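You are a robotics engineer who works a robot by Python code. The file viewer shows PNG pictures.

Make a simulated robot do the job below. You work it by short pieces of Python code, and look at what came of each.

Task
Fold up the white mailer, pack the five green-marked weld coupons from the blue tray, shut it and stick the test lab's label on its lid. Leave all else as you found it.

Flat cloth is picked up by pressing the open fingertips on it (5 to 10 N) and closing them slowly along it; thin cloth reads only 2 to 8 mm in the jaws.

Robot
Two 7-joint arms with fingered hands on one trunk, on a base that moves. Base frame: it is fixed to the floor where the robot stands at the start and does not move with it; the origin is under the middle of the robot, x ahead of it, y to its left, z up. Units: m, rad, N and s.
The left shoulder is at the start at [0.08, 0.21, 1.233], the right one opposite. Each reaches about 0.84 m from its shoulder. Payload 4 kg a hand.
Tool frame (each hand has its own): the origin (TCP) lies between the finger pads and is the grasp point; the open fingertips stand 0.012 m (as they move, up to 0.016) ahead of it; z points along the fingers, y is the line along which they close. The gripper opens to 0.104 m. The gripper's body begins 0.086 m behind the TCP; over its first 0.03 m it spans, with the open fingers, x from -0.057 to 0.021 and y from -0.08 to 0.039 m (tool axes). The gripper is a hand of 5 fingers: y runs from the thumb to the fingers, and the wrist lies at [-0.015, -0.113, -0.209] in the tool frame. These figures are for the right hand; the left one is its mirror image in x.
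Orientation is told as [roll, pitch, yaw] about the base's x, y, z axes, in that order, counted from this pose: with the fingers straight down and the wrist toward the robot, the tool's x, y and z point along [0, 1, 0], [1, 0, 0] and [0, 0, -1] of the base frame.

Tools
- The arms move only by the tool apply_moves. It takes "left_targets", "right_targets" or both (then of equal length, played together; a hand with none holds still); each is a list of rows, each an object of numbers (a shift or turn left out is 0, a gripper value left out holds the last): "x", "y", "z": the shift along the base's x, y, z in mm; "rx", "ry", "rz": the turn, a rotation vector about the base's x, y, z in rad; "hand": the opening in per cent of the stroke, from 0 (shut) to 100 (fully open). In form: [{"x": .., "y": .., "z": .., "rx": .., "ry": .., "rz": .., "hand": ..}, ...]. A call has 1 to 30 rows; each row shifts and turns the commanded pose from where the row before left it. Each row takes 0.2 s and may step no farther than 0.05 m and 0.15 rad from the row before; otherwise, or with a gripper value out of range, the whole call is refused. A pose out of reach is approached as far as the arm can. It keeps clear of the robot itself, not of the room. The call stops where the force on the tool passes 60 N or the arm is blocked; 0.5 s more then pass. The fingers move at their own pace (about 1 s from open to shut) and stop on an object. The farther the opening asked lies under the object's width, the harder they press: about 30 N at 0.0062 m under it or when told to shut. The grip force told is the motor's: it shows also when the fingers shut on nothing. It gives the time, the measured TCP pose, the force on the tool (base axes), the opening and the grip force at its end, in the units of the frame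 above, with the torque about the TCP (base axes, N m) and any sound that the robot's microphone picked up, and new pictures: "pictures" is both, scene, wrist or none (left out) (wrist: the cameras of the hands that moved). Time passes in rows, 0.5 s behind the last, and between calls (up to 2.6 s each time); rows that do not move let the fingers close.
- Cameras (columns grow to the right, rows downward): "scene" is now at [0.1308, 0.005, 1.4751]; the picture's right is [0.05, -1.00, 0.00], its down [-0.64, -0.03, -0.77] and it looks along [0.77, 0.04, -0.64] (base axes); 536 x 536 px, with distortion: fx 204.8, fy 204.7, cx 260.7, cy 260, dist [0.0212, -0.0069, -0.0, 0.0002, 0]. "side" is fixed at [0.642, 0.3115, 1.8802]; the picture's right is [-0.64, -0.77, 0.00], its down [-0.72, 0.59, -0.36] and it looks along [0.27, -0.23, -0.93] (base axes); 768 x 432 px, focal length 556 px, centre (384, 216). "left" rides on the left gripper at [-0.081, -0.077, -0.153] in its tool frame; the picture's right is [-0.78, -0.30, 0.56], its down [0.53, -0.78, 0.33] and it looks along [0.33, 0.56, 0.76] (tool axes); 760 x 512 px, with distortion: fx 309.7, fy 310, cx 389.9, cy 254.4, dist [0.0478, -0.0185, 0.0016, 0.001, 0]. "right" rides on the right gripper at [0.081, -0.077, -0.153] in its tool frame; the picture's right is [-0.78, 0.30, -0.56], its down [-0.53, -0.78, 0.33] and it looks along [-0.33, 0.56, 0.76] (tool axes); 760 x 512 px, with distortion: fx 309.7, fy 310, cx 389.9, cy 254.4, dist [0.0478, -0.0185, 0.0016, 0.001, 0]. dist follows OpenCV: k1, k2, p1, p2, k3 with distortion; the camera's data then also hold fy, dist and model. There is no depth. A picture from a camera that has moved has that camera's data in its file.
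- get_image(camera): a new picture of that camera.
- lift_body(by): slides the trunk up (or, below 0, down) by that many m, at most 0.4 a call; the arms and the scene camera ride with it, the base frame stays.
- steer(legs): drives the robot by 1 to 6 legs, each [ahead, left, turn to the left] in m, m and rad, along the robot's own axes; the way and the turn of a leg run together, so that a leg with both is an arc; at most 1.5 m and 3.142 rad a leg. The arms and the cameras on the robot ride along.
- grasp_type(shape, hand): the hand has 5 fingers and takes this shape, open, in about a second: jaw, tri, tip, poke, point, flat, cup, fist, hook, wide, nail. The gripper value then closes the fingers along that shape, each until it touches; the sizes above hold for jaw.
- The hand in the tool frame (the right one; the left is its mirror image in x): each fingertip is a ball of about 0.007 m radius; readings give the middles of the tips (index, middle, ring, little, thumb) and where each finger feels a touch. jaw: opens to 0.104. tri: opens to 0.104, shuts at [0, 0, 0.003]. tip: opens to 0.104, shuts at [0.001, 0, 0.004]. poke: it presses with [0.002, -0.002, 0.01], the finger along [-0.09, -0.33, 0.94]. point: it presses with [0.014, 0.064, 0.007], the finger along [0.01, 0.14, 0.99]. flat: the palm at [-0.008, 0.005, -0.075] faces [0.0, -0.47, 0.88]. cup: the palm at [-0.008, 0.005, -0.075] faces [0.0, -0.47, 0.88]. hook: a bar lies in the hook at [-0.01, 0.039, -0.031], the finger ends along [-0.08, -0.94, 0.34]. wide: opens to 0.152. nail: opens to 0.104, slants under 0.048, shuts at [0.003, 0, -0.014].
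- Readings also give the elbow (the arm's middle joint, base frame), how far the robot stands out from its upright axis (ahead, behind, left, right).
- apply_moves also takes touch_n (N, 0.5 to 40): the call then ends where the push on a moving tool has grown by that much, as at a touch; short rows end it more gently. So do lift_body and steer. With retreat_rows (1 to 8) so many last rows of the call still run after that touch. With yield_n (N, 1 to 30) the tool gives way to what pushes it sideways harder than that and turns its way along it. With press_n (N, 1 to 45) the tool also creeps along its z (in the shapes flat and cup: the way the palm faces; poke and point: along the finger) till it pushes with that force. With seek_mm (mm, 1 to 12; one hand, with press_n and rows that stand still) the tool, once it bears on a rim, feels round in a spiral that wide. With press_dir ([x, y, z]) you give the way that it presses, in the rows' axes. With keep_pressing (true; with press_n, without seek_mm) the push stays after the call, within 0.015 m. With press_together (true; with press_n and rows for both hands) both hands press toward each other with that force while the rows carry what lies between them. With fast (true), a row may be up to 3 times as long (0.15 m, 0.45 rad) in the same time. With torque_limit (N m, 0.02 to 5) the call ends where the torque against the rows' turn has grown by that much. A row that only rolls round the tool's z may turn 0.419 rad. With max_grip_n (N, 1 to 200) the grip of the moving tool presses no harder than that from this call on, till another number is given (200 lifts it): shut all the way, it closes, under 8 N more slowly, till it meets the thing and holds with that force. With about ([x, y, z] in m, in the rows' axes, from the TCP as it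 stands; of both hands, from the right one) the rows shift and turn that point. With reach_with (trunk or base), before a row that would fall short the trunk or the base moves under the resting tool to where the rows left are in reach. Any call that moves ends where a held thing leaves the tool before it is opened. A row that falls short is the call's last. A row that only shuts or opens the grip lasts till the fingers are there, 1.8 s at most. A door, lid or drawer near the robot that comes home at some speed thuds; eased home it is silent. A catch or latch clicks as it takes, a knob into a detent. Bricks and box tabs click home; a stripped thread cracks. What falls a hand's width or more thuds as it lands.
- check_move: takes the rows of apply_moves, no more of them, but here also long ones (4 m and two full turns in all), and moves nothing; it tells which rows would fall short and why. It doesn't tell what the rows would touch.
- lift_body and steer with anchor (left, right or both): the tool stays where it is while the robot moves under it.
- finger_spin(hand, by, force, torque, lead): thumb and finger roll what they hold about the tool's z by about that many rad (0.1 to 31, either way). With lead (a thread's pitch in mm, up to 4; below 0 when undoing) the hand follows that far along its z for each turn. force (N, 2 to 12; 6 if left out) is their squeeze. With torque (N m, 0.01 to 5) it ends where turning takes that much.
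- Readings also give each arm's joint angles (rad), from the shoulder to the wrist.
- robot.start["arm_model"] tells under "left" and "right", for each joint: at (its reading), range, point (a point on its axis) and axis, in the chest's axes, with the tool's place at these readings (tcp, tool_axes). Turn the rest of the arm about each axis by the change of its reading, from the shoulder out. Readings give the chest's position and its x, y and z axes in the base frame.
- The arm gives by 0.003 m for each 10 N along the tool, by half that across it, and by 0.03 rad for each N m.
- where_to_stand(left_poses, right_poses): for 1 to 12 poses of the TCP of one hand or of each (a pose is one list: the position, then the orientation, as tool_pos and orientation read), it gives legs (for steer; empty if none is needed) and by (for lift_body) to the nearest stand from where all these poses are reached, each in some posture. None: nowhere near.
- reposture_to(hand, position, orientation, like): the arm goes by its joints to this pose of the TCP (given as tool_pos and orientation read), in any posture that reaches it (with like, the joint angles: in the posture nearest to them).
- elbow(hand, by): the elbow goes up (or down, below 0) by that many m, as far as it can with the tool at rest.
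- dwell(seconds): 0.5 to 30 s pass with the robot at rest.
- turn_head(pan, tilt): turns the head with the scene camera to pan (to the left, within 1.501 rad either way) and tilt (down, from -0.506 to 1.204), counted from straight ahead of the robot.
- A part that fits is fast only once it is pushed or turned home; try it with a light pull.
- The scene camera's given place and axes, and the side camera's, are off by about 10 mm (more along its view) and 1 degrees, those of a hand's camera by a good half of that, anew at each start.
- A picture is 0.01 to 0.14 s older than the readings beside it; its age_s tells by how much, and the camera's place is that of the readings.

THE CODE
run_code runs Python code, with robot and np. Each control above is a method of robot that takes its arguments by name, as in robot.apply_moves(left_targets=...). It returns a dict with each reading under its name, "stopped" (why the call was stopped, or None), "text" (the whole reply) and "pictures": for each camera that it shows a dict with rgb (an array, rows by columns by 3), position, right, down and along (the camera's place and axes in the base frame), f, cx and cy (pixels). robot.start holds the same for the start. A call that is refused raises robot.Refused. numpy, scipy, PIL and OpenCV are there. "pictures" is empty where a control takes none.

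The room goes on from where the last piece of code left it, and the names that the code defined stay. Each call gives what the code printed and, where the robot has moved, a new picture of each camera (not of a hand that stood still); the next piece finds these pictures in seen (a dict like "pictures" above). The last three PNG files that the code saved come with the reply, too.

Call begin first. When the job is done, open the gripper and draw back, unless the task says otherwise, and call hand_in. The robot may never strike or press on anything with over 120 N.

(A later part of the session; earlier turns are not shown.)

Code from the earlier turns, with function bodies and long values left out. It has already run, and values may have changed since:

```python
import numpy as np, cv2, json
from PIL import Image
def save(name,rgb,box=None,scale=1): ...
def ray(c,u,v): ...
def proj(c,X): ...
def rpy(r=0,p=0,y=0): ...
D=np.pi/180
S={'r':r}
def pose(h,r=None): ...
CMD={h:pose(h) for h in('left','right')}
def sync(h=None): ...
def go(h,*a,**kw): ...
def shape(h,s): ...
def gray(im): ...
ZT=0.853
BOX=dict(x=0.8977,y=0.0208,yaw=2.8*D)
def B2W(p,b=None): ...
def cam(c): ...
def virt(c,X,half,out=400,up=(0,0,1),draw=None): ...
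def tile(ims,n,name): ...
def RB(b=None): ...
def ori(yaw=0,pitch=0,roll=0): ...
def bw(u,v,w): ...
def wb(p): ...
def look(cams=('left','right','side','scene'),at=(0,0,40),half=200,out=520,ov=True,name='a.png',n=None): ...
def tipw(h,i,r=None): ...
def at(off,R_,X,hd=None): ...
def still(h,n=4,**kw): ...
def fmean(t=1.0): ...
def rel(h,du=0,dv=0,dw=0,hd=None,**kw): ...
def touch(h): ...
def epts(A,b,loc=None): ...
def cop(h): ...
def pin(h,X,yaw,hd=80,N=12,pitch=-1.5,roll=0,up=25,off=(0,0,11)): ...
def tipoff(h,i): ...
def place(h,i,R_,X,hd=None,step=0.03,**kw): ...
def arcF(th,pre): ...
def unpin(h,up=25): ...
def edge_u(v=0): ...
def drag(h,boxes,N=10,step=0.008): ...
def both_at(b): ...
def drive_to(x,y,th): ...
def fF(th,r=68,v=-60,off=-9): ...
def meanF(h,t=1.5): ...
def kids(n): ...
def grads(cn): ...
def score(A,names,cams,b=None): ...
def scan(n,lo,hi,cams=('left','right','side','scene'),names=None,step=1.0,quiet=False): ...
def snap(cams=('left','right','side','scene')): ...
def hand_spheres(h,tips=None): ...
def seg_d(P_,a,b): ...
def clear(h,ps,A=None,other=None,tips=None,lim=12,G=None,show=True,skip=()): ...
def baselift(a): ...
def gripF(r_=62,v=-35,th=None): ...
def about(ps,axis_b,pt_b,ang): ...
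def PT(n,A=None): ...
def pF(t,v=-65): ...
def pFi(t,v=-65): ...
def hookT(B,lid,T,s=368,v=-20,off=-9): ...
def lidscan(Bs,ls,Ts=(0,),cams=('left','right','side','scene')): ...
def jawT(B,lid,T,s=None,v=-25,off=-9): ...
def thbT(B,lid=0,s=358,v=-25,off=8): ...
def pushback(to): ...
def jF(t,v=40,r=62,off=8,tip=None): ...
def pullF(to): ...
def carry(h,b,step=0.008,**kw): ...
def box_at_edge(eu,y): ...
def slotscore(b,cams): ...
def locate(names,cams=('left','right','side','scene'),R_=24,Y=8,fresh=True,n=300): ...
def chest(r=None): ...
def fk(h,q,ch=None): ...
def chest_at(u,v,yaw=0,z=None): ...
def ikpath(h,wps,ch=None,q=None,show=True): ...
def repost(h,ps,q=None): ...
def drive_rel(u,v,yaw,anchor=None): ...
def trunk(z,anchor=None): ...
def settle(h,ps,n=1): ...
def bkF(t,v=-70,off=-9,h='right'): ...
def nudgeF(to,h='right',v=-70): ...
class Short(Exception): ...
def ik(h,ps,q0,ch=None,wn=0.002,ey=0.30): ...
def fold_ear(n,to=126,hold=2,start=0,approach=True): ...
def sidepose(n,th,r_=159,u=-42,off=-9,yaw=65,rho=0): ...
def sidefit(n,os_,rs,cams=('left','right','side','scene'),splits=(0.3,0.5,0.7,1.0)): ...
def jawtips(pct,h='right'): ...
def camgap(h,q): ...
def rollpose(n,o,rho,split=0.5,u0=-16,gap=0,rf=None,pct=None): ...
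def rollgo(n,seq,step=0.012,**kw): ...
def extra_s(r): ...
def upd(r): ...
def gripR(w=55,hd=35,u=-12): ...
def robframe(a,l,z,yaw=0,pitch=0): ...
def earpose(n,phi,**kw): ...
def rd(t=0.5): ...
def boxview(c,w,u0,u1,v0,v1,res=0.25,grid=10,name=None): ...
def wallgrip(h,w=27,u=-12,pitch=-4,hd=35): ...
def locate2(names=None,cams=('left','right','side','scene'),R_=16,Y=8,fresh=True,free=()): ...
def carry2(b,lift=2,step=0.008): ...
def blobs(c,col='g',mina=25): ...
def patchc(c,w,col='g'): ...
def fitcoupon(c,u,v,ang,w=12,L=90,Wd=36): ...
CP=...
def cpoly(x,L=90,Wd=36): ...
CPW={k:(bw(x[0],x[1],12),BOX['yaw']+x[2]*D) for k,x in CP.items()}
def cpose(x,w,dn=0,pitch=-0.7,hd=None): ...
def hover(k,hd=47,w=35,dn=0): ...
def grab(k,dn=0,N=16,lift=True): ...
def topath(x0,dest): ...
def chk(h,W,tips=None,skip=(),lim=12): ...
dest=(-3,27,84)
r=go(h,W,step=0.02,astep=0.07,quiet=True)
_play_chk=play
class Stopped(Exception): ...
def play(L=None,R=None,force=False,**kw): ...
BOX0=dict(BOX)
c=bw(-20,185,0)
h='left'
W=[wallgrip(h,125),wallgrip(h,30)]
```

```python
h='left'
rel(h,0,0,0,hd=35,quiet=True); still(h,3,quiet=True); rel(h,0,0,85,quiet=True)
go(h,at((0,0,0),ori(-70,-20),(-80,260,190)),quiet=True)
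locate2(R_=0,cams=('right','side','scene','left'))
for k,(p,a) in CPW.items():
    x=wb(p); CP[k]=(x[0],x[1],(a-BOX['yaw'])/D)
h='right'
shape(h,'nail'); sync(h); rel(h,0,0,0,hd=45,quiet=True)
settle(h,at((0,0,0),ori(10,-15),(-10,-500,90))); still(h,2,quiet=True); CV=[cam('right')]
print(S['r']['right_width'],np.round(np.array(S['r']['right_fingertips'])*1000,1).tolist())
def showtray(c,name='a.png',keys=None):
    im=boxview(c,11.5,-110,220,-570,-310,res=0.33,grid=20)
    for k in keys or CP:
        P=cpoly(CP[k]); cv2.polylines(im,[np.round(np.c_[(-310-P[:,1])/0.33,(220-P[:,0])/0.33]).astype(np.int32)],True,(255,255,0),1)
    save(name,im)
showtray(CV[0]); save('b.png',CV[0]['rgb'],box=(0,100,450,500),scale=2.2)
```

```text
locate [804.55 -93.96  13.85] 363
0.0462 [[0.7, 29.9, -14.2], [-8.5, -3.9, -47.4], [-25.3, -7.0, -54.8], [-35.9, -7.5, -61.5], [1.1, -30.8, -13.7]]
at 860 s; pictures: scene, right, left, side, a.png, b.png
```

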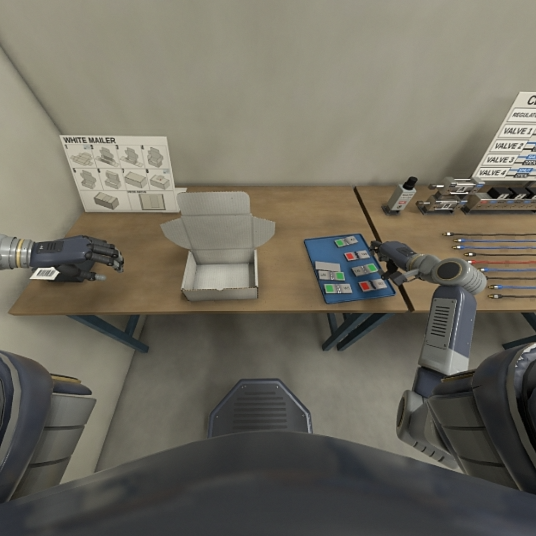

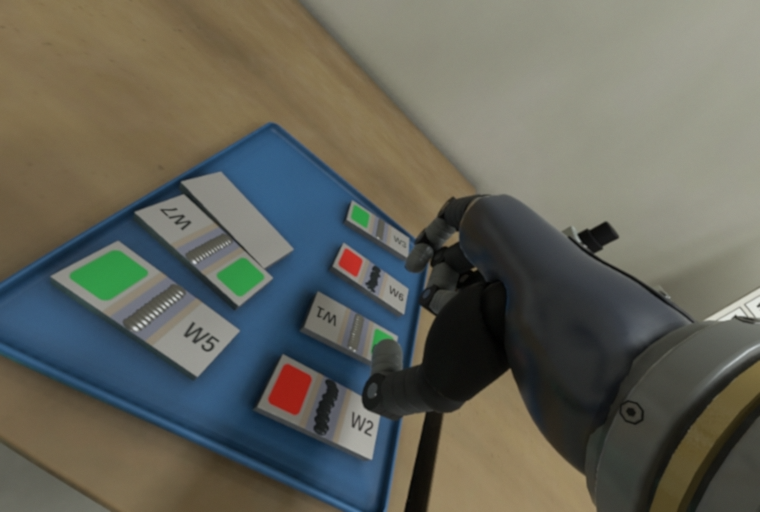

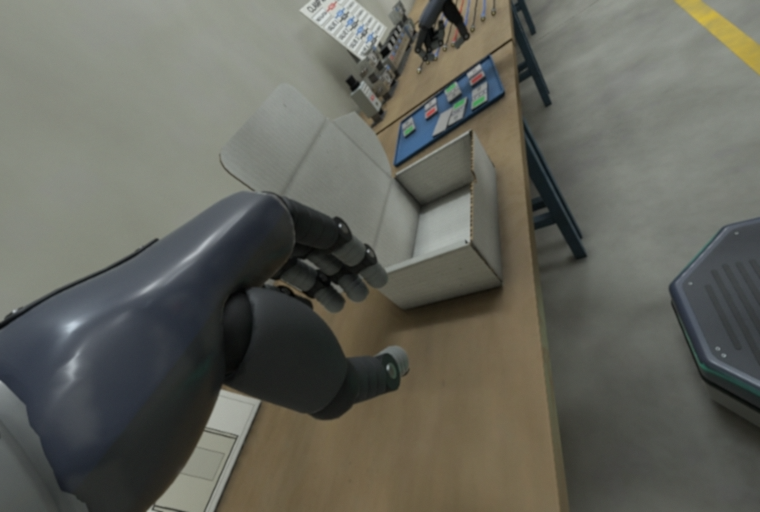

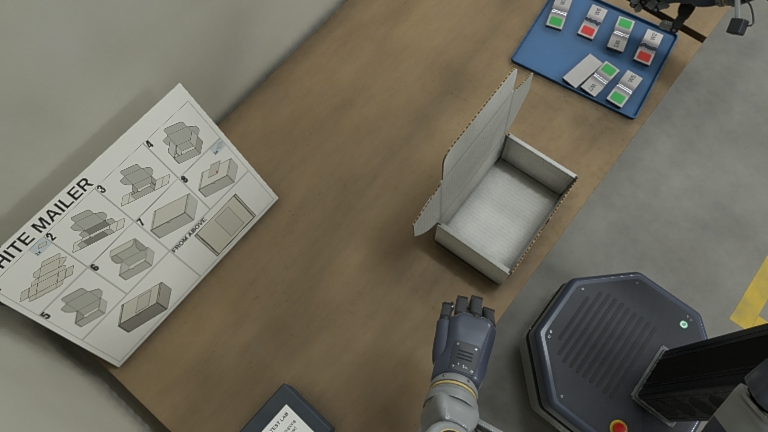

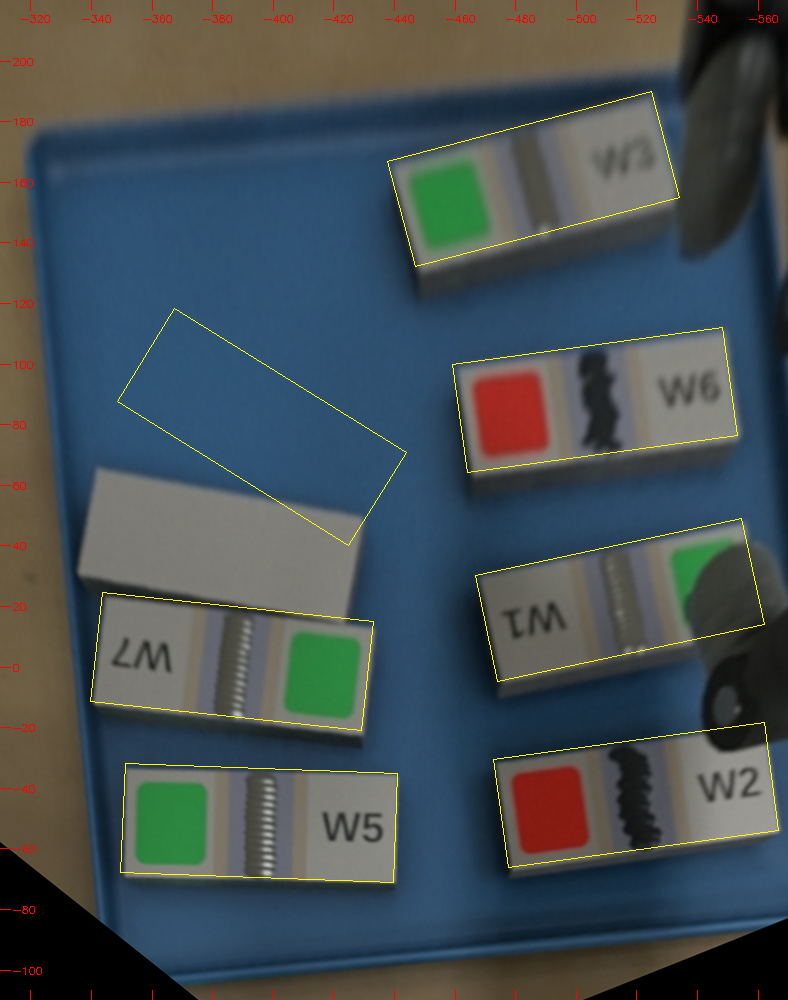

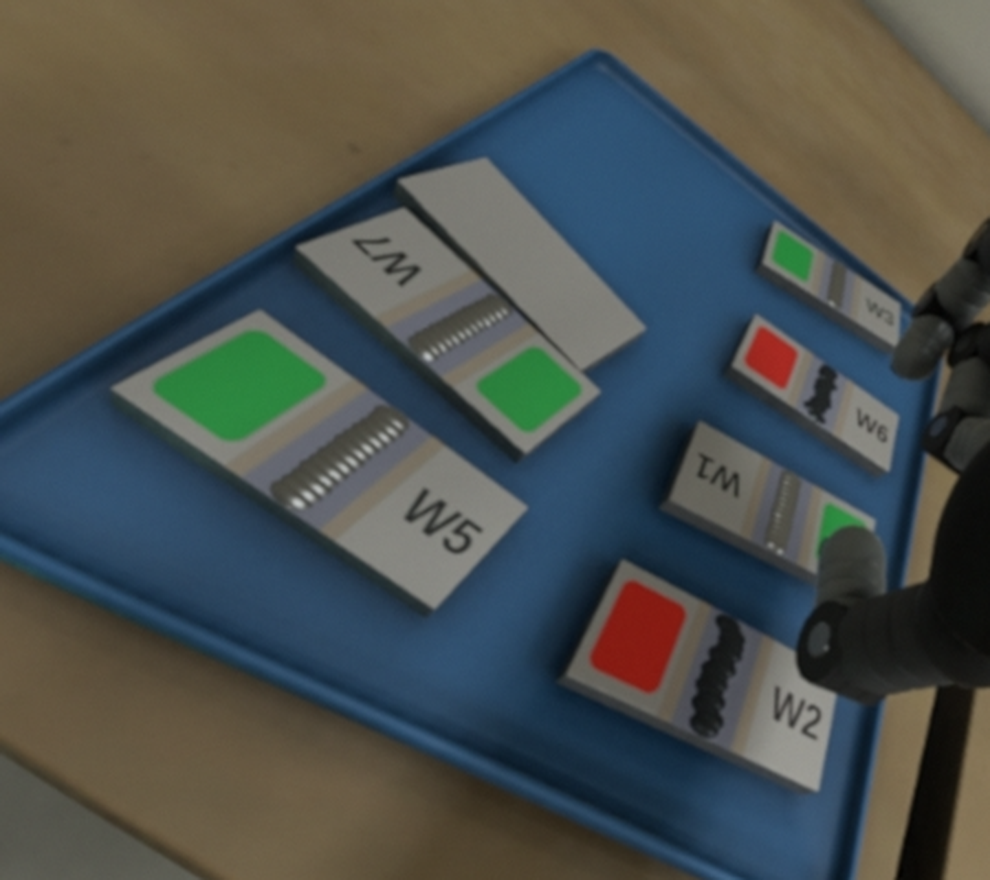

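```python
x,s=fitcoupon(CV[0],40,-383,-11); print(x,s); CP['W4']=tuple(x)
def npose(x,w,dn=0,hd=None,pitch=0,de=0):
    a=x[2]*D; return at((0.9,-0.4,-14),ori(x[2],pitch),(x[0]+dn*np.cos(a)-de*np.sin(a),x[1]+dn*np.sin(a)+de*np.cos(a),w),hd)
def hover(k,hd=45,w=32,dn=0,de=0):
    h='right'; sync(h)
    go(h,npose(CP[k],65,dn,hd=hd,de=de),quiet=True); settle(h,npose(CP[k],w,dn,hd=hd,de=de)); still(h,2,quiet=True)
    c=cam('right'); x,s=fitcoupon(c,*CP[k],w=11.5); print(k,np.round(CP[k],1),'->',np.round(x,1),int(s),S['r']['right_joint angles'],np.round(wb(pose(h)[0])-wb(CMD[h][0]),1))
    im=c['rgb'].copy(); P=cpoly(CP[k]); uv=proj(c,np.c_[P,np.full(4,11.5)]/1000@RB().T+bw(0,0,0)); cv2.polylines(im,[np.round(uv*16).astype(np.int32)],True,(255,255,0),1,cv2.LINE_AA,4)
    for i in (0,4):
        p=tipw(h,i); p[2]=ZT+0.010; uv=proj(c,p[None])[0]; cv2.circle(im,(int(uv[0]),int(uv[1])),3,(255,0,0),-1)
    save('a.png',im,box=(200,130,600,480),scale=2)
    return x
x=hover('W1')
v=virt(cam('left'),pose('right')[0],0.07,600); save('b.png',v['rgb'])
```

```text
[  39.9636 -382.3236   -9.9424] 1847.3797607421875
W1 [  22.2 -514.4   12.1] -> [  23.4 -514.3   11.6] 1355 [1.175, 0.606, -0.944, 1.34, 0.799, -1.14, -0.543] [-0.8 -0.6  0. ]
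at 863 s; pictures: scene, right, side, a.png, b.png
```

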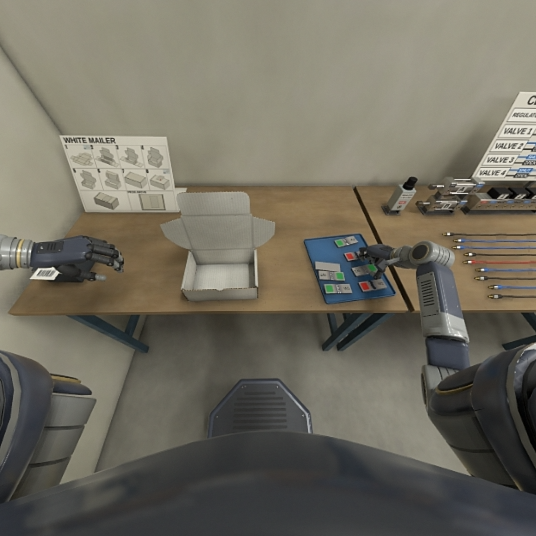

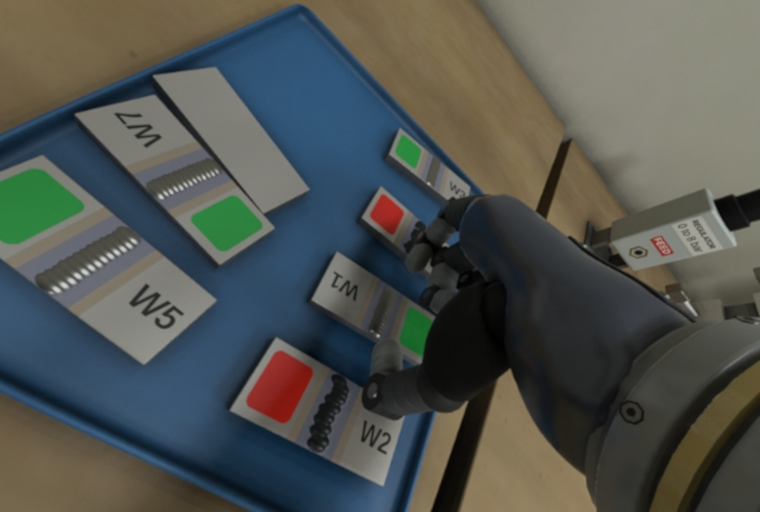

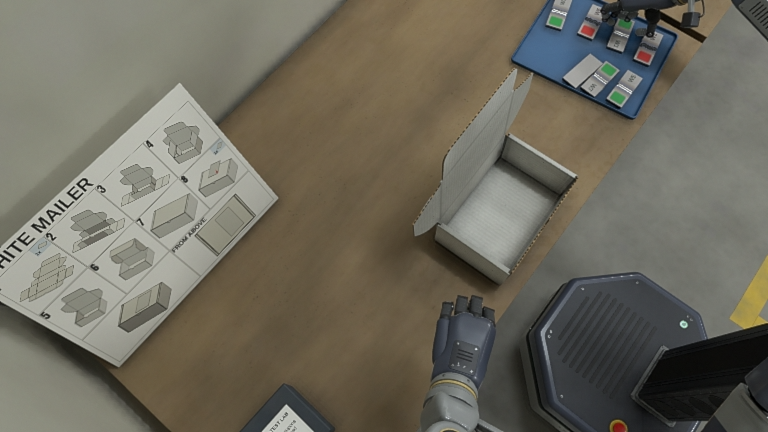

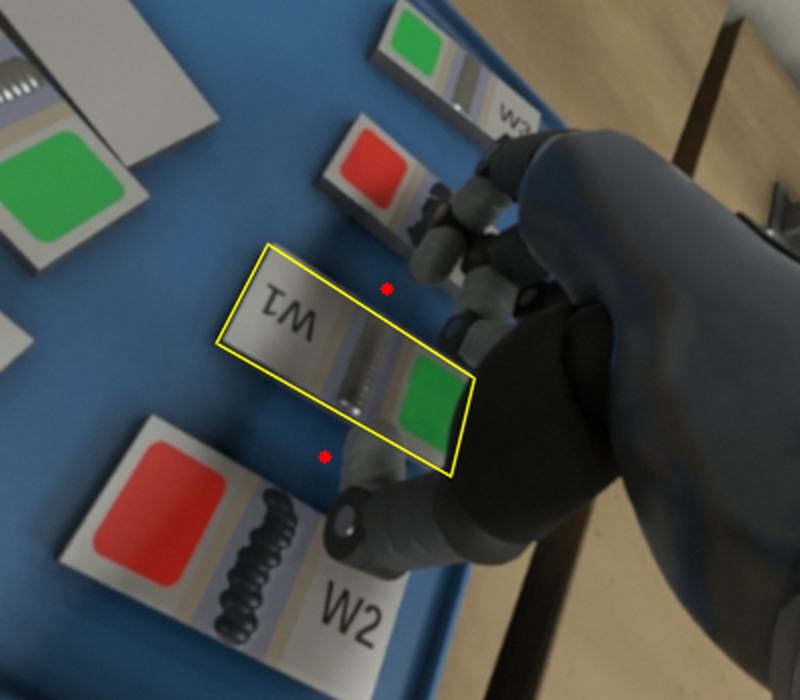

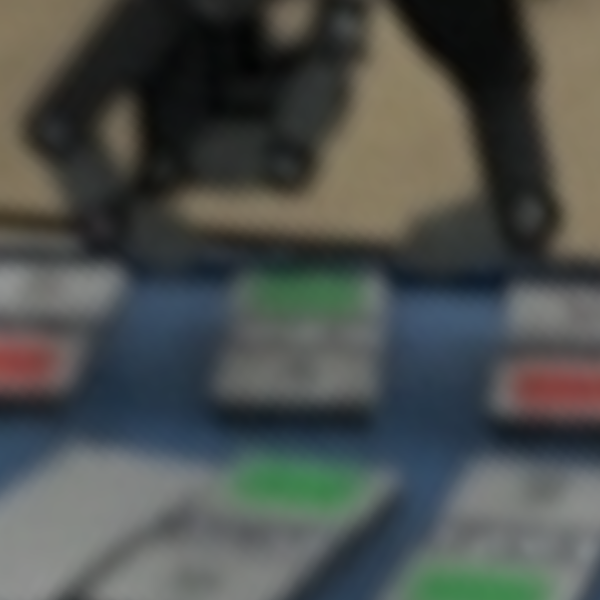

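```python
def tips2(h='right'): return [np.round(wb(tipw(h,i)),1).tolist() for i in (0,4)]
def tch(h='right'): return [None if t is None else np.round(np.array(t)*1000,1).tolist() for t in (touch(h) or [])]
def ndown(k,dn=0,de=0,hd=None):
    h='right'
    go(h,npose(CP[k],21,dn,hd=hd,de=de),step=0.01,quiet=True)
    r=go(h,npose(CP[k],4,dn,de=de),step=0.002,touch_n=2,quiet=True); print('touch',bool(r['stopped']),tips2(),r['right_contact_force'],tch())
    r=go(h,[CMD[h][:2]]*4,press_n=3,quiet=True); print('press',tips2(),r['right_contact_force'],tch(),r['right_width'])
def shot(name='a.png'):
    c=cam('right'); a=np.array(Image.fromarray(c['rgb']).crop((250,170,550,470)).resize((600,600),Image.LANCZOS)); b=virt(cam('left'),pose('right')[0],0.08,600)['rgb']; tile([a,b],2,name)
CP['W1']=tuple(x); ndown('W1',hd=42); shot()
```

```text
touch True [[51.1, -510.2, 11.6], [-6.8, -520.6, 13.7]] [0.6, -0.5, 1.4] [None, None, None, None, [-0.7, -49.2, -12.4]]
press [[51.3, -510.3, 11.4], [-6.6, -520.7, 13.5]] [1.2, 0.0, 2.1] [None, None, None, None, [0.4, -48.3, -12.3]] 0.0438
at 867 s; pictures: scene, right, side, a.png
```

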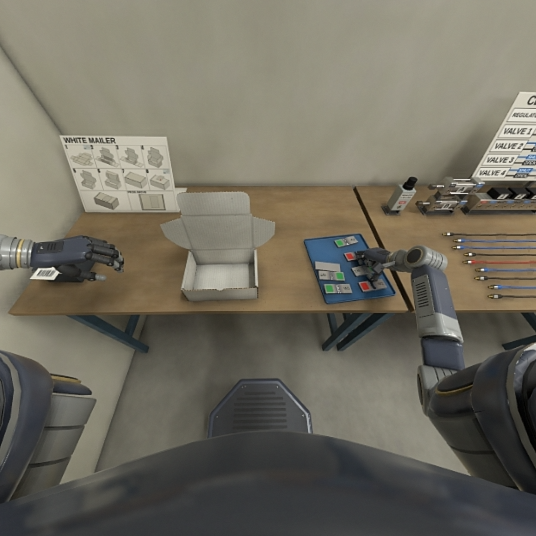

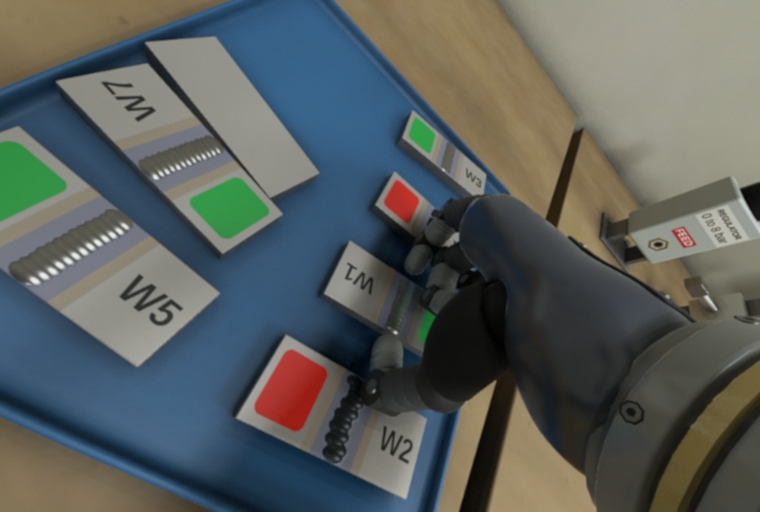

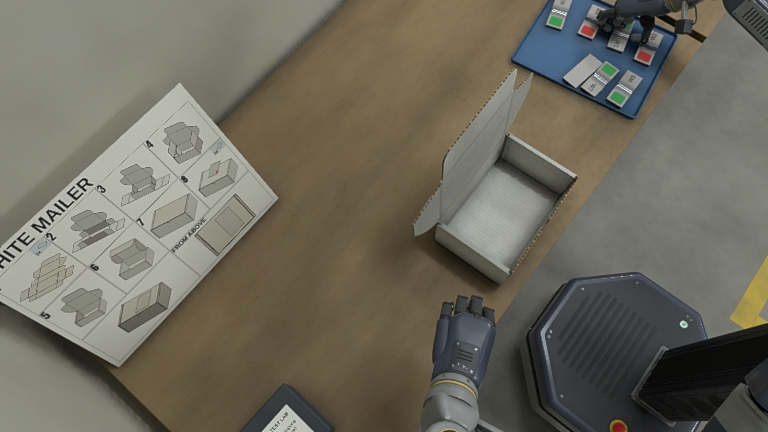

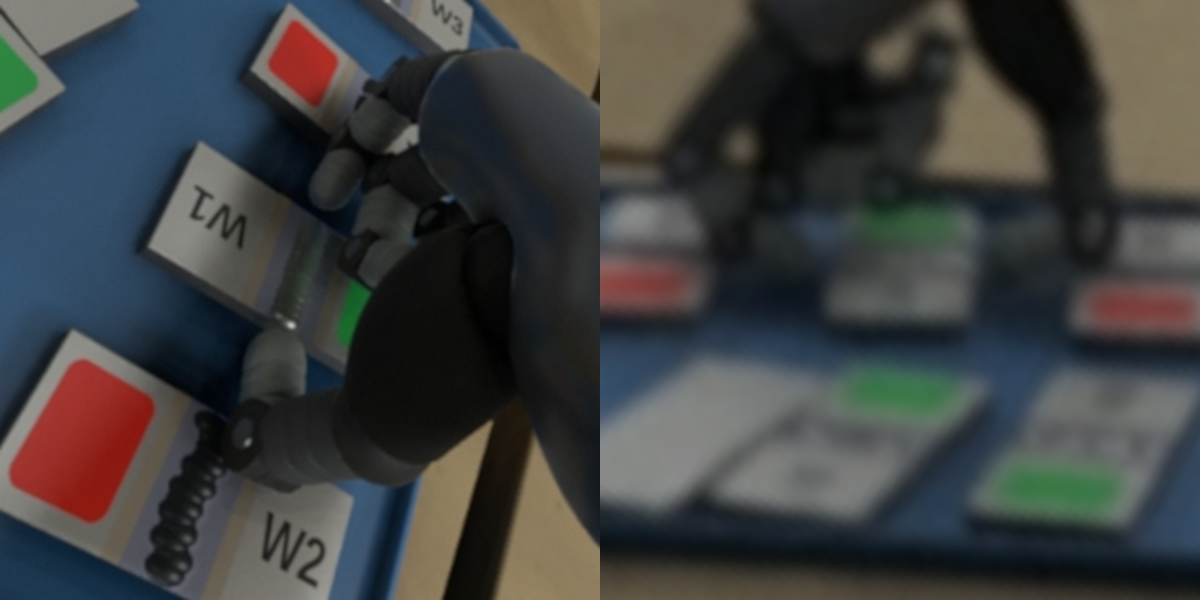

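```python
sync(h); rel(h,0,0,2.5,quiet=True); rel(h,0,0,0,hd=36,max_grip_n=5,quiet=True); still(h,3,quiet=True); print(S['r']['right_width'],np.round(tipoff(h,0),1),np.round(tipoff(h,4),1),tch())
go(h,npose(CP['W1'],15,dn=0.7),quiet=True)
r=go(h,npose(CP['W1'],4,dn=0.7),step=0.002,touch_n=2,quiet=True); print('touch',bool(r['stopped']),tips2(),r['right_contact_force'],tch())
r=go(h,[CMD[h][:2]]*4,press_n=3,quiet=True); print('press',tips2(),r['right_contact_force'],tch(),r['right_width'])
shot()
```

```text
0.0371 [  2.2  25.4 -14. ] [  2.5 -26.9 -15.7] []
touch True [[48.1, -505.9, 12.8], [-2.6, -517.6, 13.2]] [0.0, -0.1, 0.7] [None, None, None, None, [-0.6, -50.0, -11.8]]
press [[49.6, -506.7, 12.4], [-0.9, -518.0, 12.8]] [1.3, 1.3, 2.3] [None, None, None, None, [-0.2, -44.1, -12.6]] 0.0374
at 872 s; pictures: scene, right, side, a.png
```

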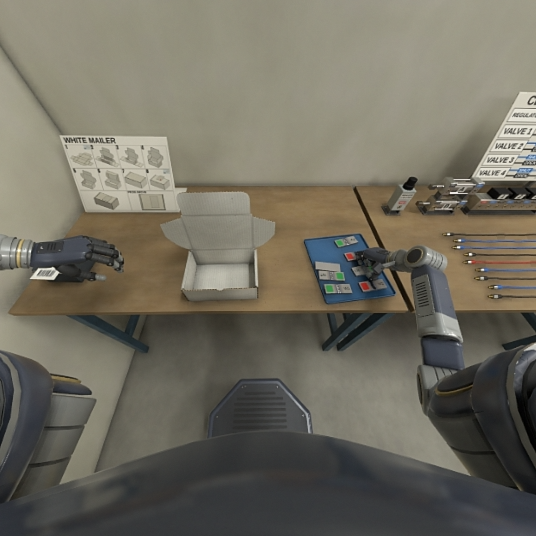

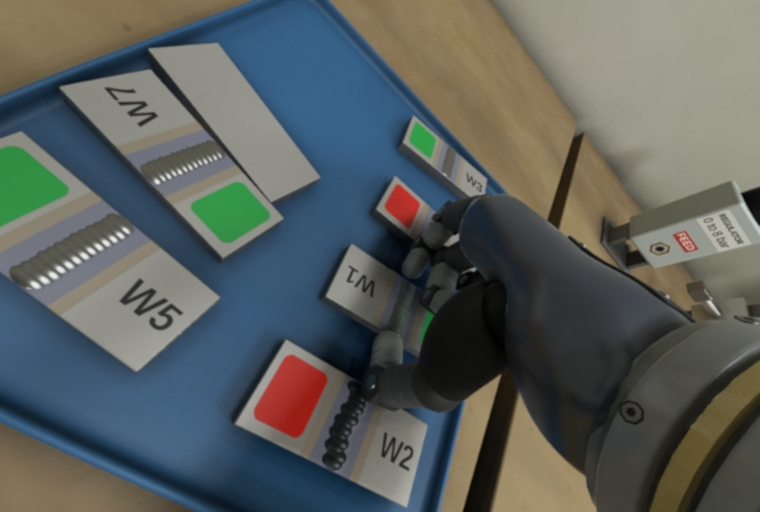

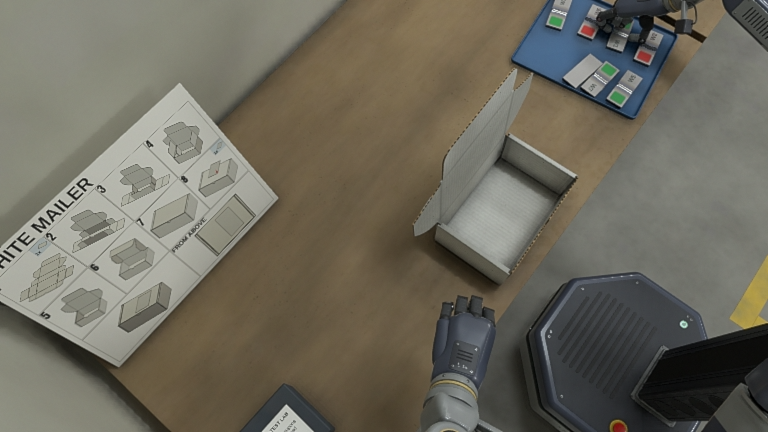

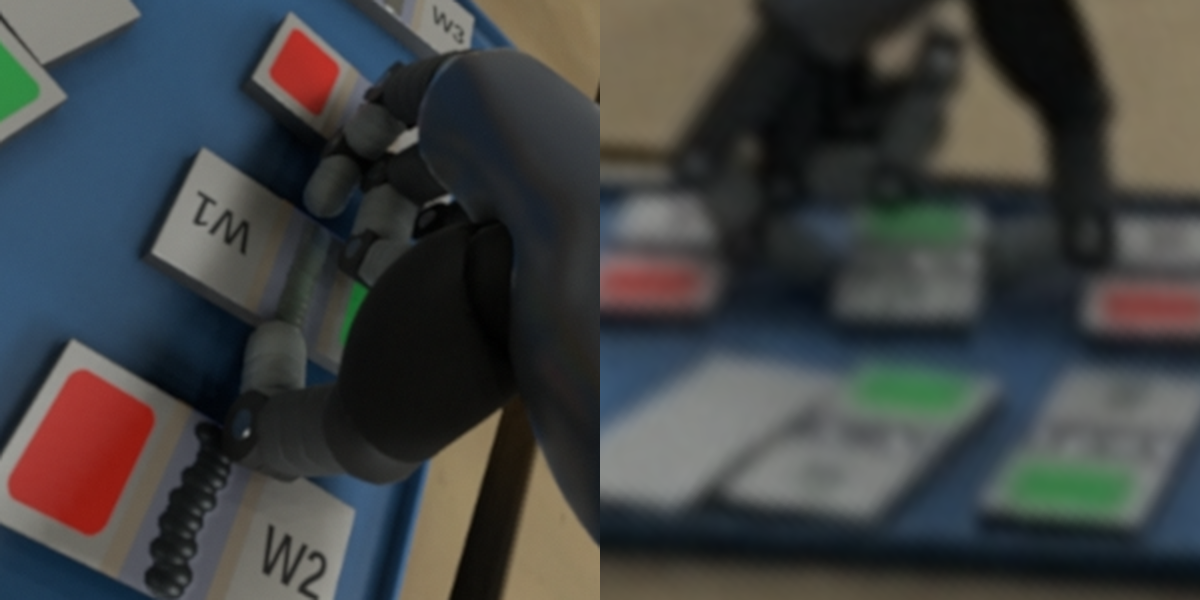

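```python
r=go(h,[CMD[h][:2]+(0,)]*3,press_n=3,max_grip_n=5,quiet=True); f=fmean(0.6); print('shut',tips2(),f[h],S['r']['right_width'],S['r']['right_grasp_force'],tch(),np.round(tipoff(h,0),1),np.round(tipoff(h,4),1))
r=go(h,[CMD[h][:2]]*5,press_n=5,quiet=True); f=fmean(0.6); print('press',tips2(),f[h],S['r']['right_width'],S['r']['right_grasp_force'],tch(),np.round(tipoff(h,0),1),np.round(tipoff(h,4),1))
shot()
```

```text
shut [[45.7, -507.6, 12.0], [1.9, -516.7, 12.7]] [-0.55 -1.    1.6 ] 0.0312 5.2 [[1.2, 18.2, -11.6], None, None, None, [0.0, -18.5, -10.3]] [  2.1  21.7 -13.6] [  2.1 -23.1 -14.5]
press [[45.8, -507.5, 11.7], [2.0, -516.6, 12.4]] [-0.87 -1.02  5.5 ] 0.0313 4.8 [[1.8, 18.1, -11.9], None, None, None, [0.3, -18.3, -10.3]] [  2.1  21.7 -13.6] [  2.1 -23.1 -14.5]
at 876 s; pictures: scene, right, side, a.png
```

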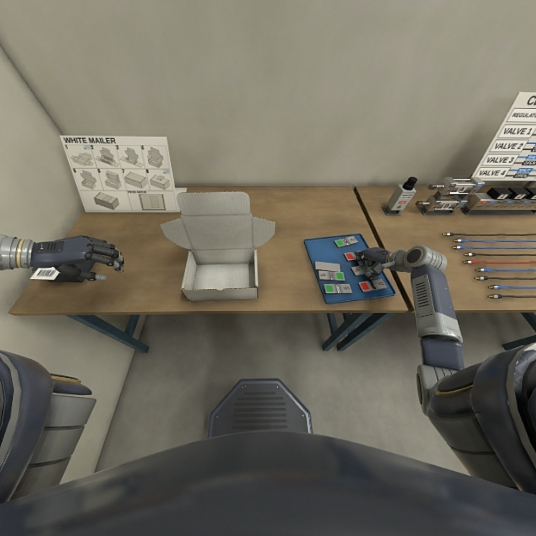

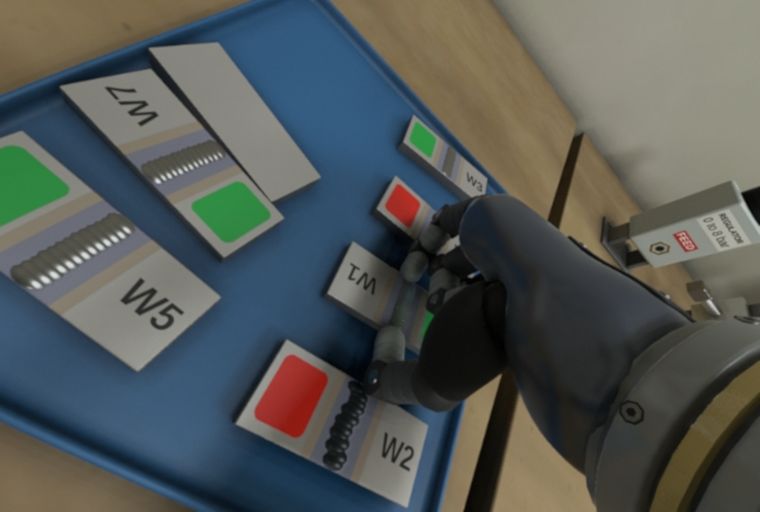

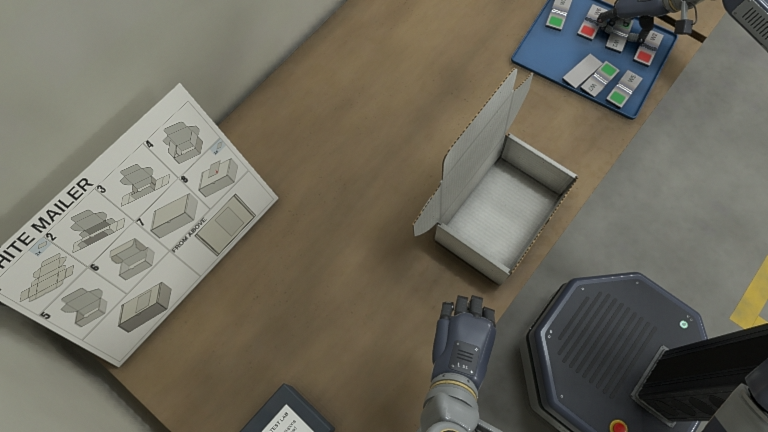

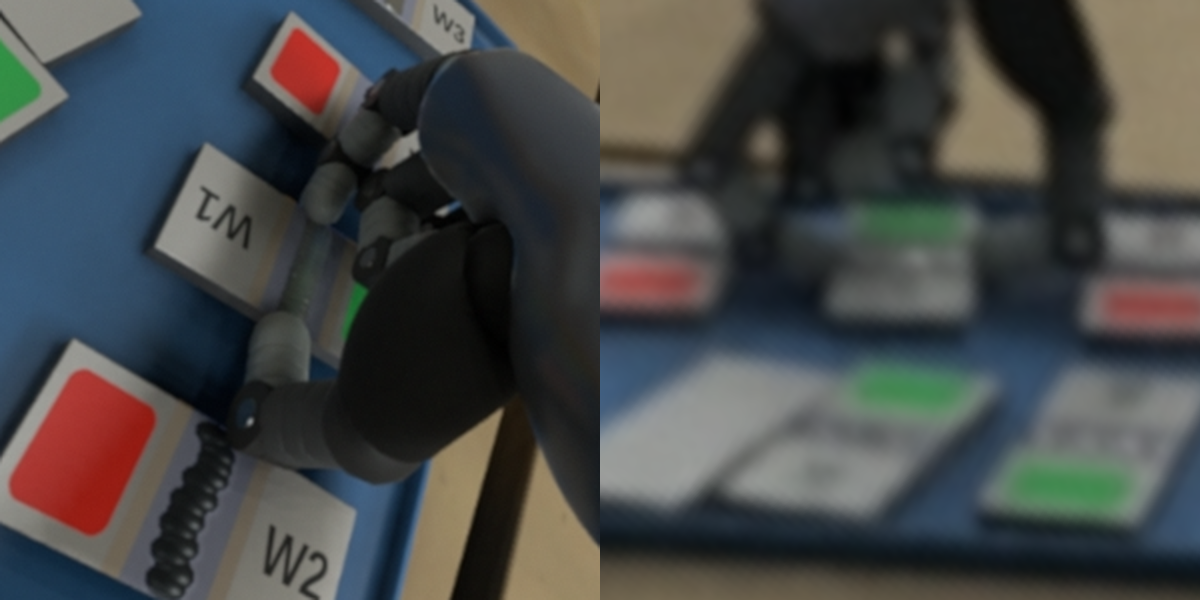

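```python
def inhand(c=None,k=None):
    c=c or cam('right'); return c
sync(h); still(h,2,max_grip_n=10,quiet=True)
r=rel(h,0,0,8,step=0.004,quiet=True); ims=[]
for i in range(3):
    f=fmean(2.0 if i else 0.5); print(S['r']['t'],f[h],S['r']['right_width'],S['r']['right_grasp_force'],tch(),np.round(tipoff(h,0),1),np.round(tipoff(h,4),1),tips2())
    ims.append(np.array(Image.fromarray(cam('right')['rgb']).crop((300,210,470,380)).resize((400,400),Image.LANCZOS)))
ims.append(virt(cam('left'),pose('right')[0],0.06,400)['rgb'])
tile(ims,2,'a.png')
```

```text
877.9 [-1.19  0.6  -2.  ] 0.0299 9.8 [[-0.2, 16.8, -10.1], None, None, None, [0.7, -19.7, -7.0]] [  2.1  21.7 -13.6] [  2.7 -24.5 -14. ] [[46.4, -506.9, 14.7], [1.0, -515.8, 14.9]]
879.9 [ 0.14  0.17 -1.3 ] 0.0299 10.0 [[-1.2, 16.5, -8.7], None, None, None, [-0.6, -19.7, -7.2]] [  2.1  21.7 -13.6] [  2.7 -24.5 -14. ] [[46.5, -507.0, 14.7], [1.1, -515.8, 14.9]]
881.9 [-0.24  0.27 -1.6 ] 0.0299 10.4 [[-1.7, 17.1, -8.3], None, None, None, [-1.3, -18.0, -7.3]] [  2.1  21.7 -13.6] [  2.7 -24.5 -14. ] [[46.5, -507.0, 14.7], [1.1, -515.8, 14.9]]
at 882 s; pictures: scene, right, side, a.png
```

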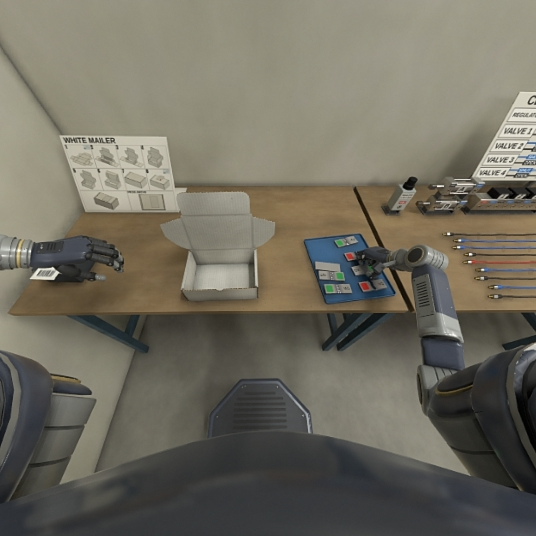

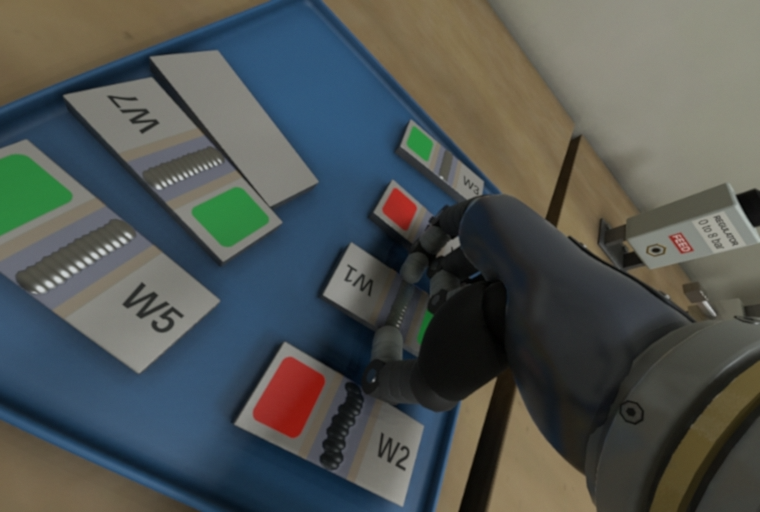

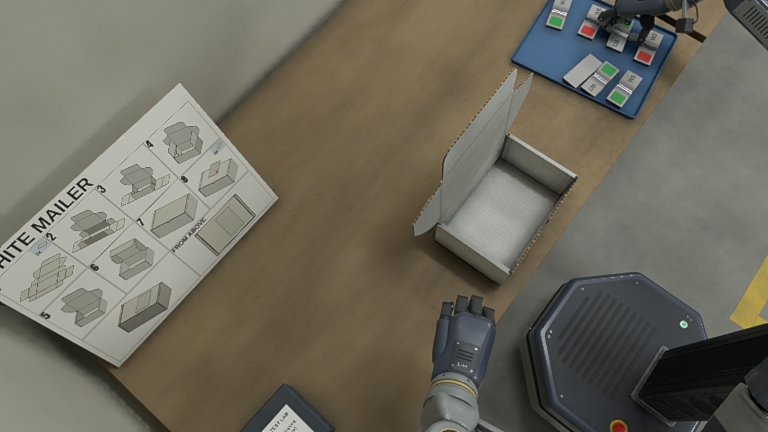

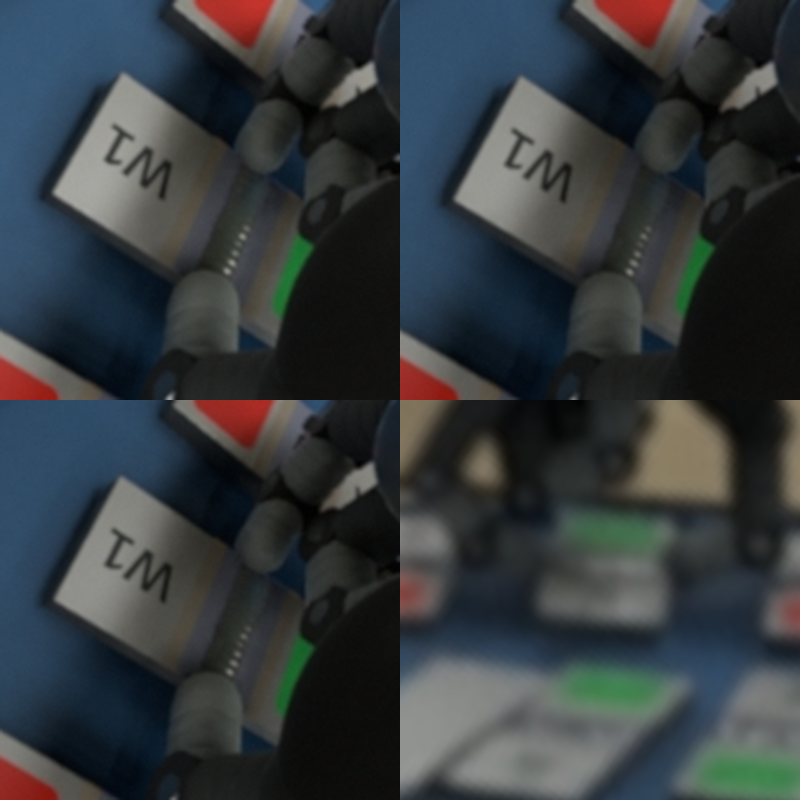

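```python
r=rel(h,0,0,8,step=0.004,quiet=True); ims=[]
for i in range(3):
    f=fmean(2.0 if i else 0.5); print(S['r']['t'],f[h],S['r']['right_width'],S['r']['right_grasp_force'],tch(),np.round(tipoff(h,0),1),np.round(tipoff(h,4),1),tips2())
    ims.append(np.array(Image.fromarray(cam('right')['rgb']).crop((300,210,470,380)).resize((400,400),Image.LANCZOS)))
ims.append(virt(cam('left'),pose('right')[0],0.06,400)['rgb'])
tile(ims,2,'a.png')
```

```text
883.4 [-0.22 -0.05 -2.6 ] 0.0299 10.0 [[-0.9, 16.9, -8.9], None, None, None, [-1.3, -18.5, -6.8]] [  2.1  21.7 -13.6] [  2.4 -24.1 -14.2] [[45.8, -508.8, 24.4], [0.9, -517.8, 24.8]]
885.4 [-0.7   0.48 -2.  ] 0.0303 10.0 [[-1.1, 17.4, -8.8], None, None, None, [-2.2, -19.5, -6.5]] [  2.1  21.7 -13.6] [  0.6 -24.6 -14.4] [[45.7, -508.7, 24.3], [0.7, -519.7, 24.9]]
887.4 [ 0.46 -0.63 -3.1 ] 0.0302 10.2 [[-0.9, 16.6, -9.1], None, None, None, [-1.6, -19.1, -6.1]] [  2.1  21.7 -13.6] [  2.1 -23.6 -13.8] [[45.7, -508.7, 24.3], [1.4, -518.0, 24.3]]
at 887 s; pictures: scene, right, side, a.png
```

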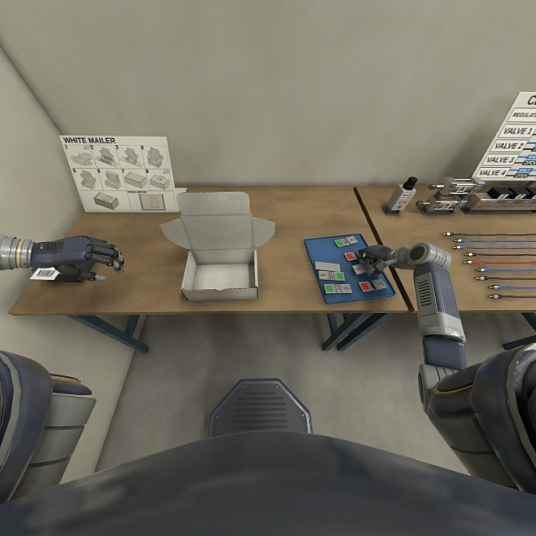

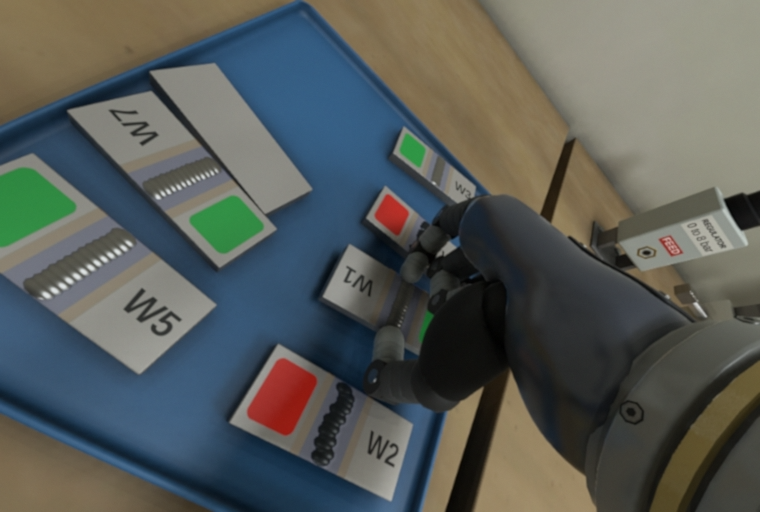

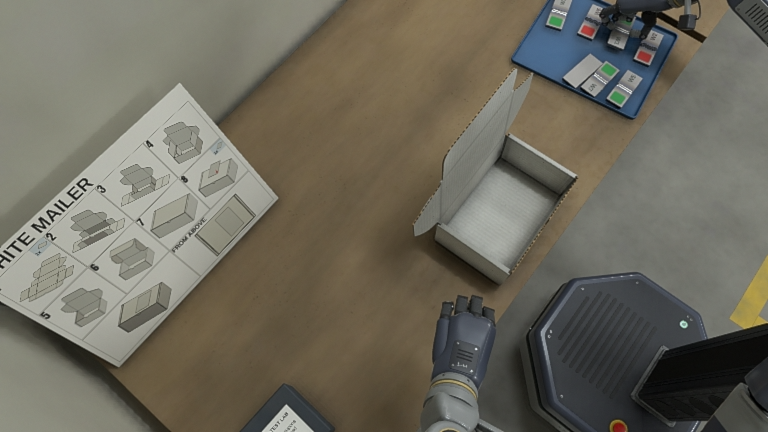

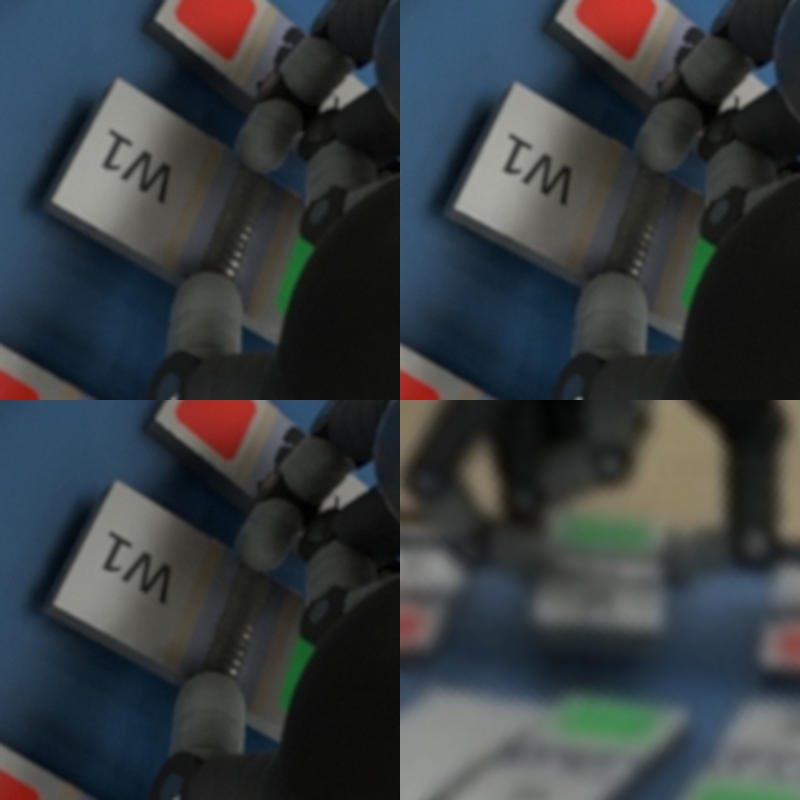

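```python
def toolpt(c,px,z,h='right'):
    p,R_=pose(h); o,d=ray(c,*px); o=R_.T@(o-p)*1000; d=R_.T@d; return o+d*(z-o[2])/d[2]
c=cam('right')
save('a.png',c['rgb'],box=(310,230,450,370),scale=6)
for z in (-14,-12,-10,-8):
    print(z,np.round(toolpt(c,(349.0,244.0),z),1),np.round(toolpt(c,(321.8,296.0),z),1))
```

```text
-14 [ 45.9  16.4 -14. ] [ 46.4 -18.9 -14. ]
-12 [ 45.4  17.7 -12. ] [ 45.9 -18.1 -12. ]
-10 [ 44.8  19.  -10. ] [ 45.4 -17.3 -10. ]
-8 [44.3 20.3 -8. ] [ 44.9 -16.4  -8. ]
at 887 s; pictures: a.png
```

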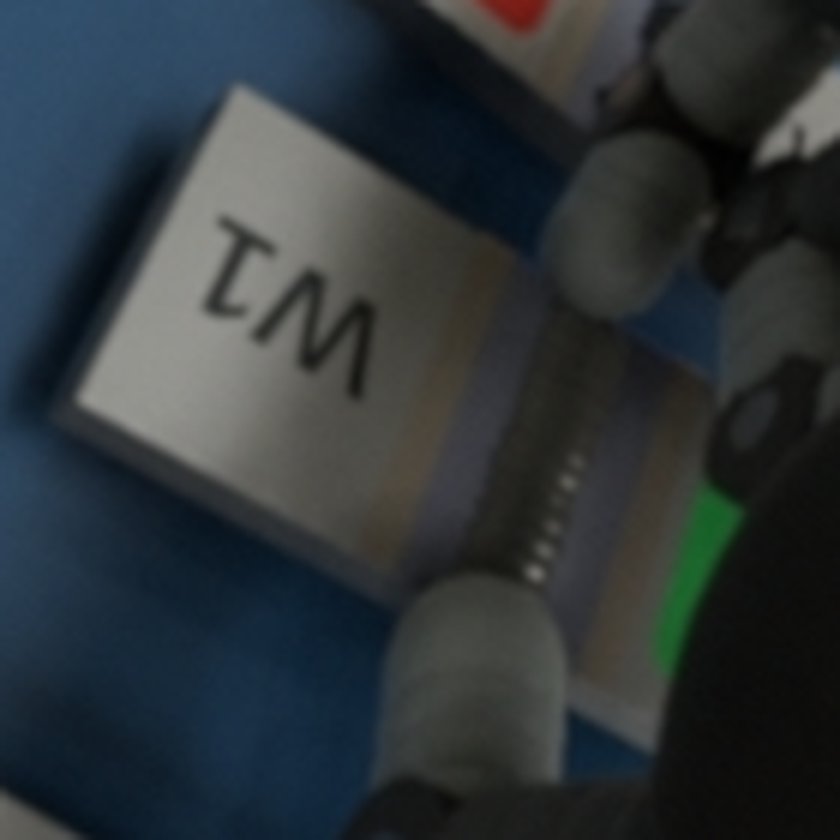

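```python
def topath(x0,dest):
    return [npose(x0,45),npose((x0[0]*0.3,-330,max(x0[2],25)),50),npose((-15,-250,55),70),npose((-15,-225,65),120),npose((-15,-120,75),120),npose((dest[0]-5,dest[1],dest[2]),115)]
dest=(-3,29,84)
W=topath(CP['W1'],dest); chk(h,W+[npose(dest,12)],skip=('idxT','thbT'))
r=go(h,W[:3],step=0.015,astep=0.05,quiet=True); print(r['right_width'],r['right_grasp_force'],tch())
r=go(h,W[3:],step=0.015,astep=0.05,quiet=True); print(r['right_width'],r['right_grasp_force'],tch(),r['right_joint angles'])
settle(h,npose(dest,100)); go(h,npose(dest,35),step=0.012,quiet=True); print(fmean(0.6)[h],tch())
look(at=(0,0,40),half=150,ov=False)
```

```text
[-2. 29. -2.] 0.0002 117 {('idx', 'base'): 12}
q end [-0.07  1.04 -1.44  0.88  1.51 -0.8  -0.75]
0.0302 10.4 [[-0.9, 17.7, -9.7], None, None, None, [-2.5, -18.8, -7.7]]
0.0295 9.9 [[-1.4, 17.0, -8.3], None, None, None, [-0.9, -18.7, -6.8]] [-0.061, 0.984, -1.031, 1.131, 1.15, -1.164, -0.578]
[-0.53 -0.9  -2.3 ] [[-1.6, 18.7, -7.8], None, None, None, [-3.3, -17.9, -7.1]]
at 902 s; pictures: scene, right, side, a.png
```

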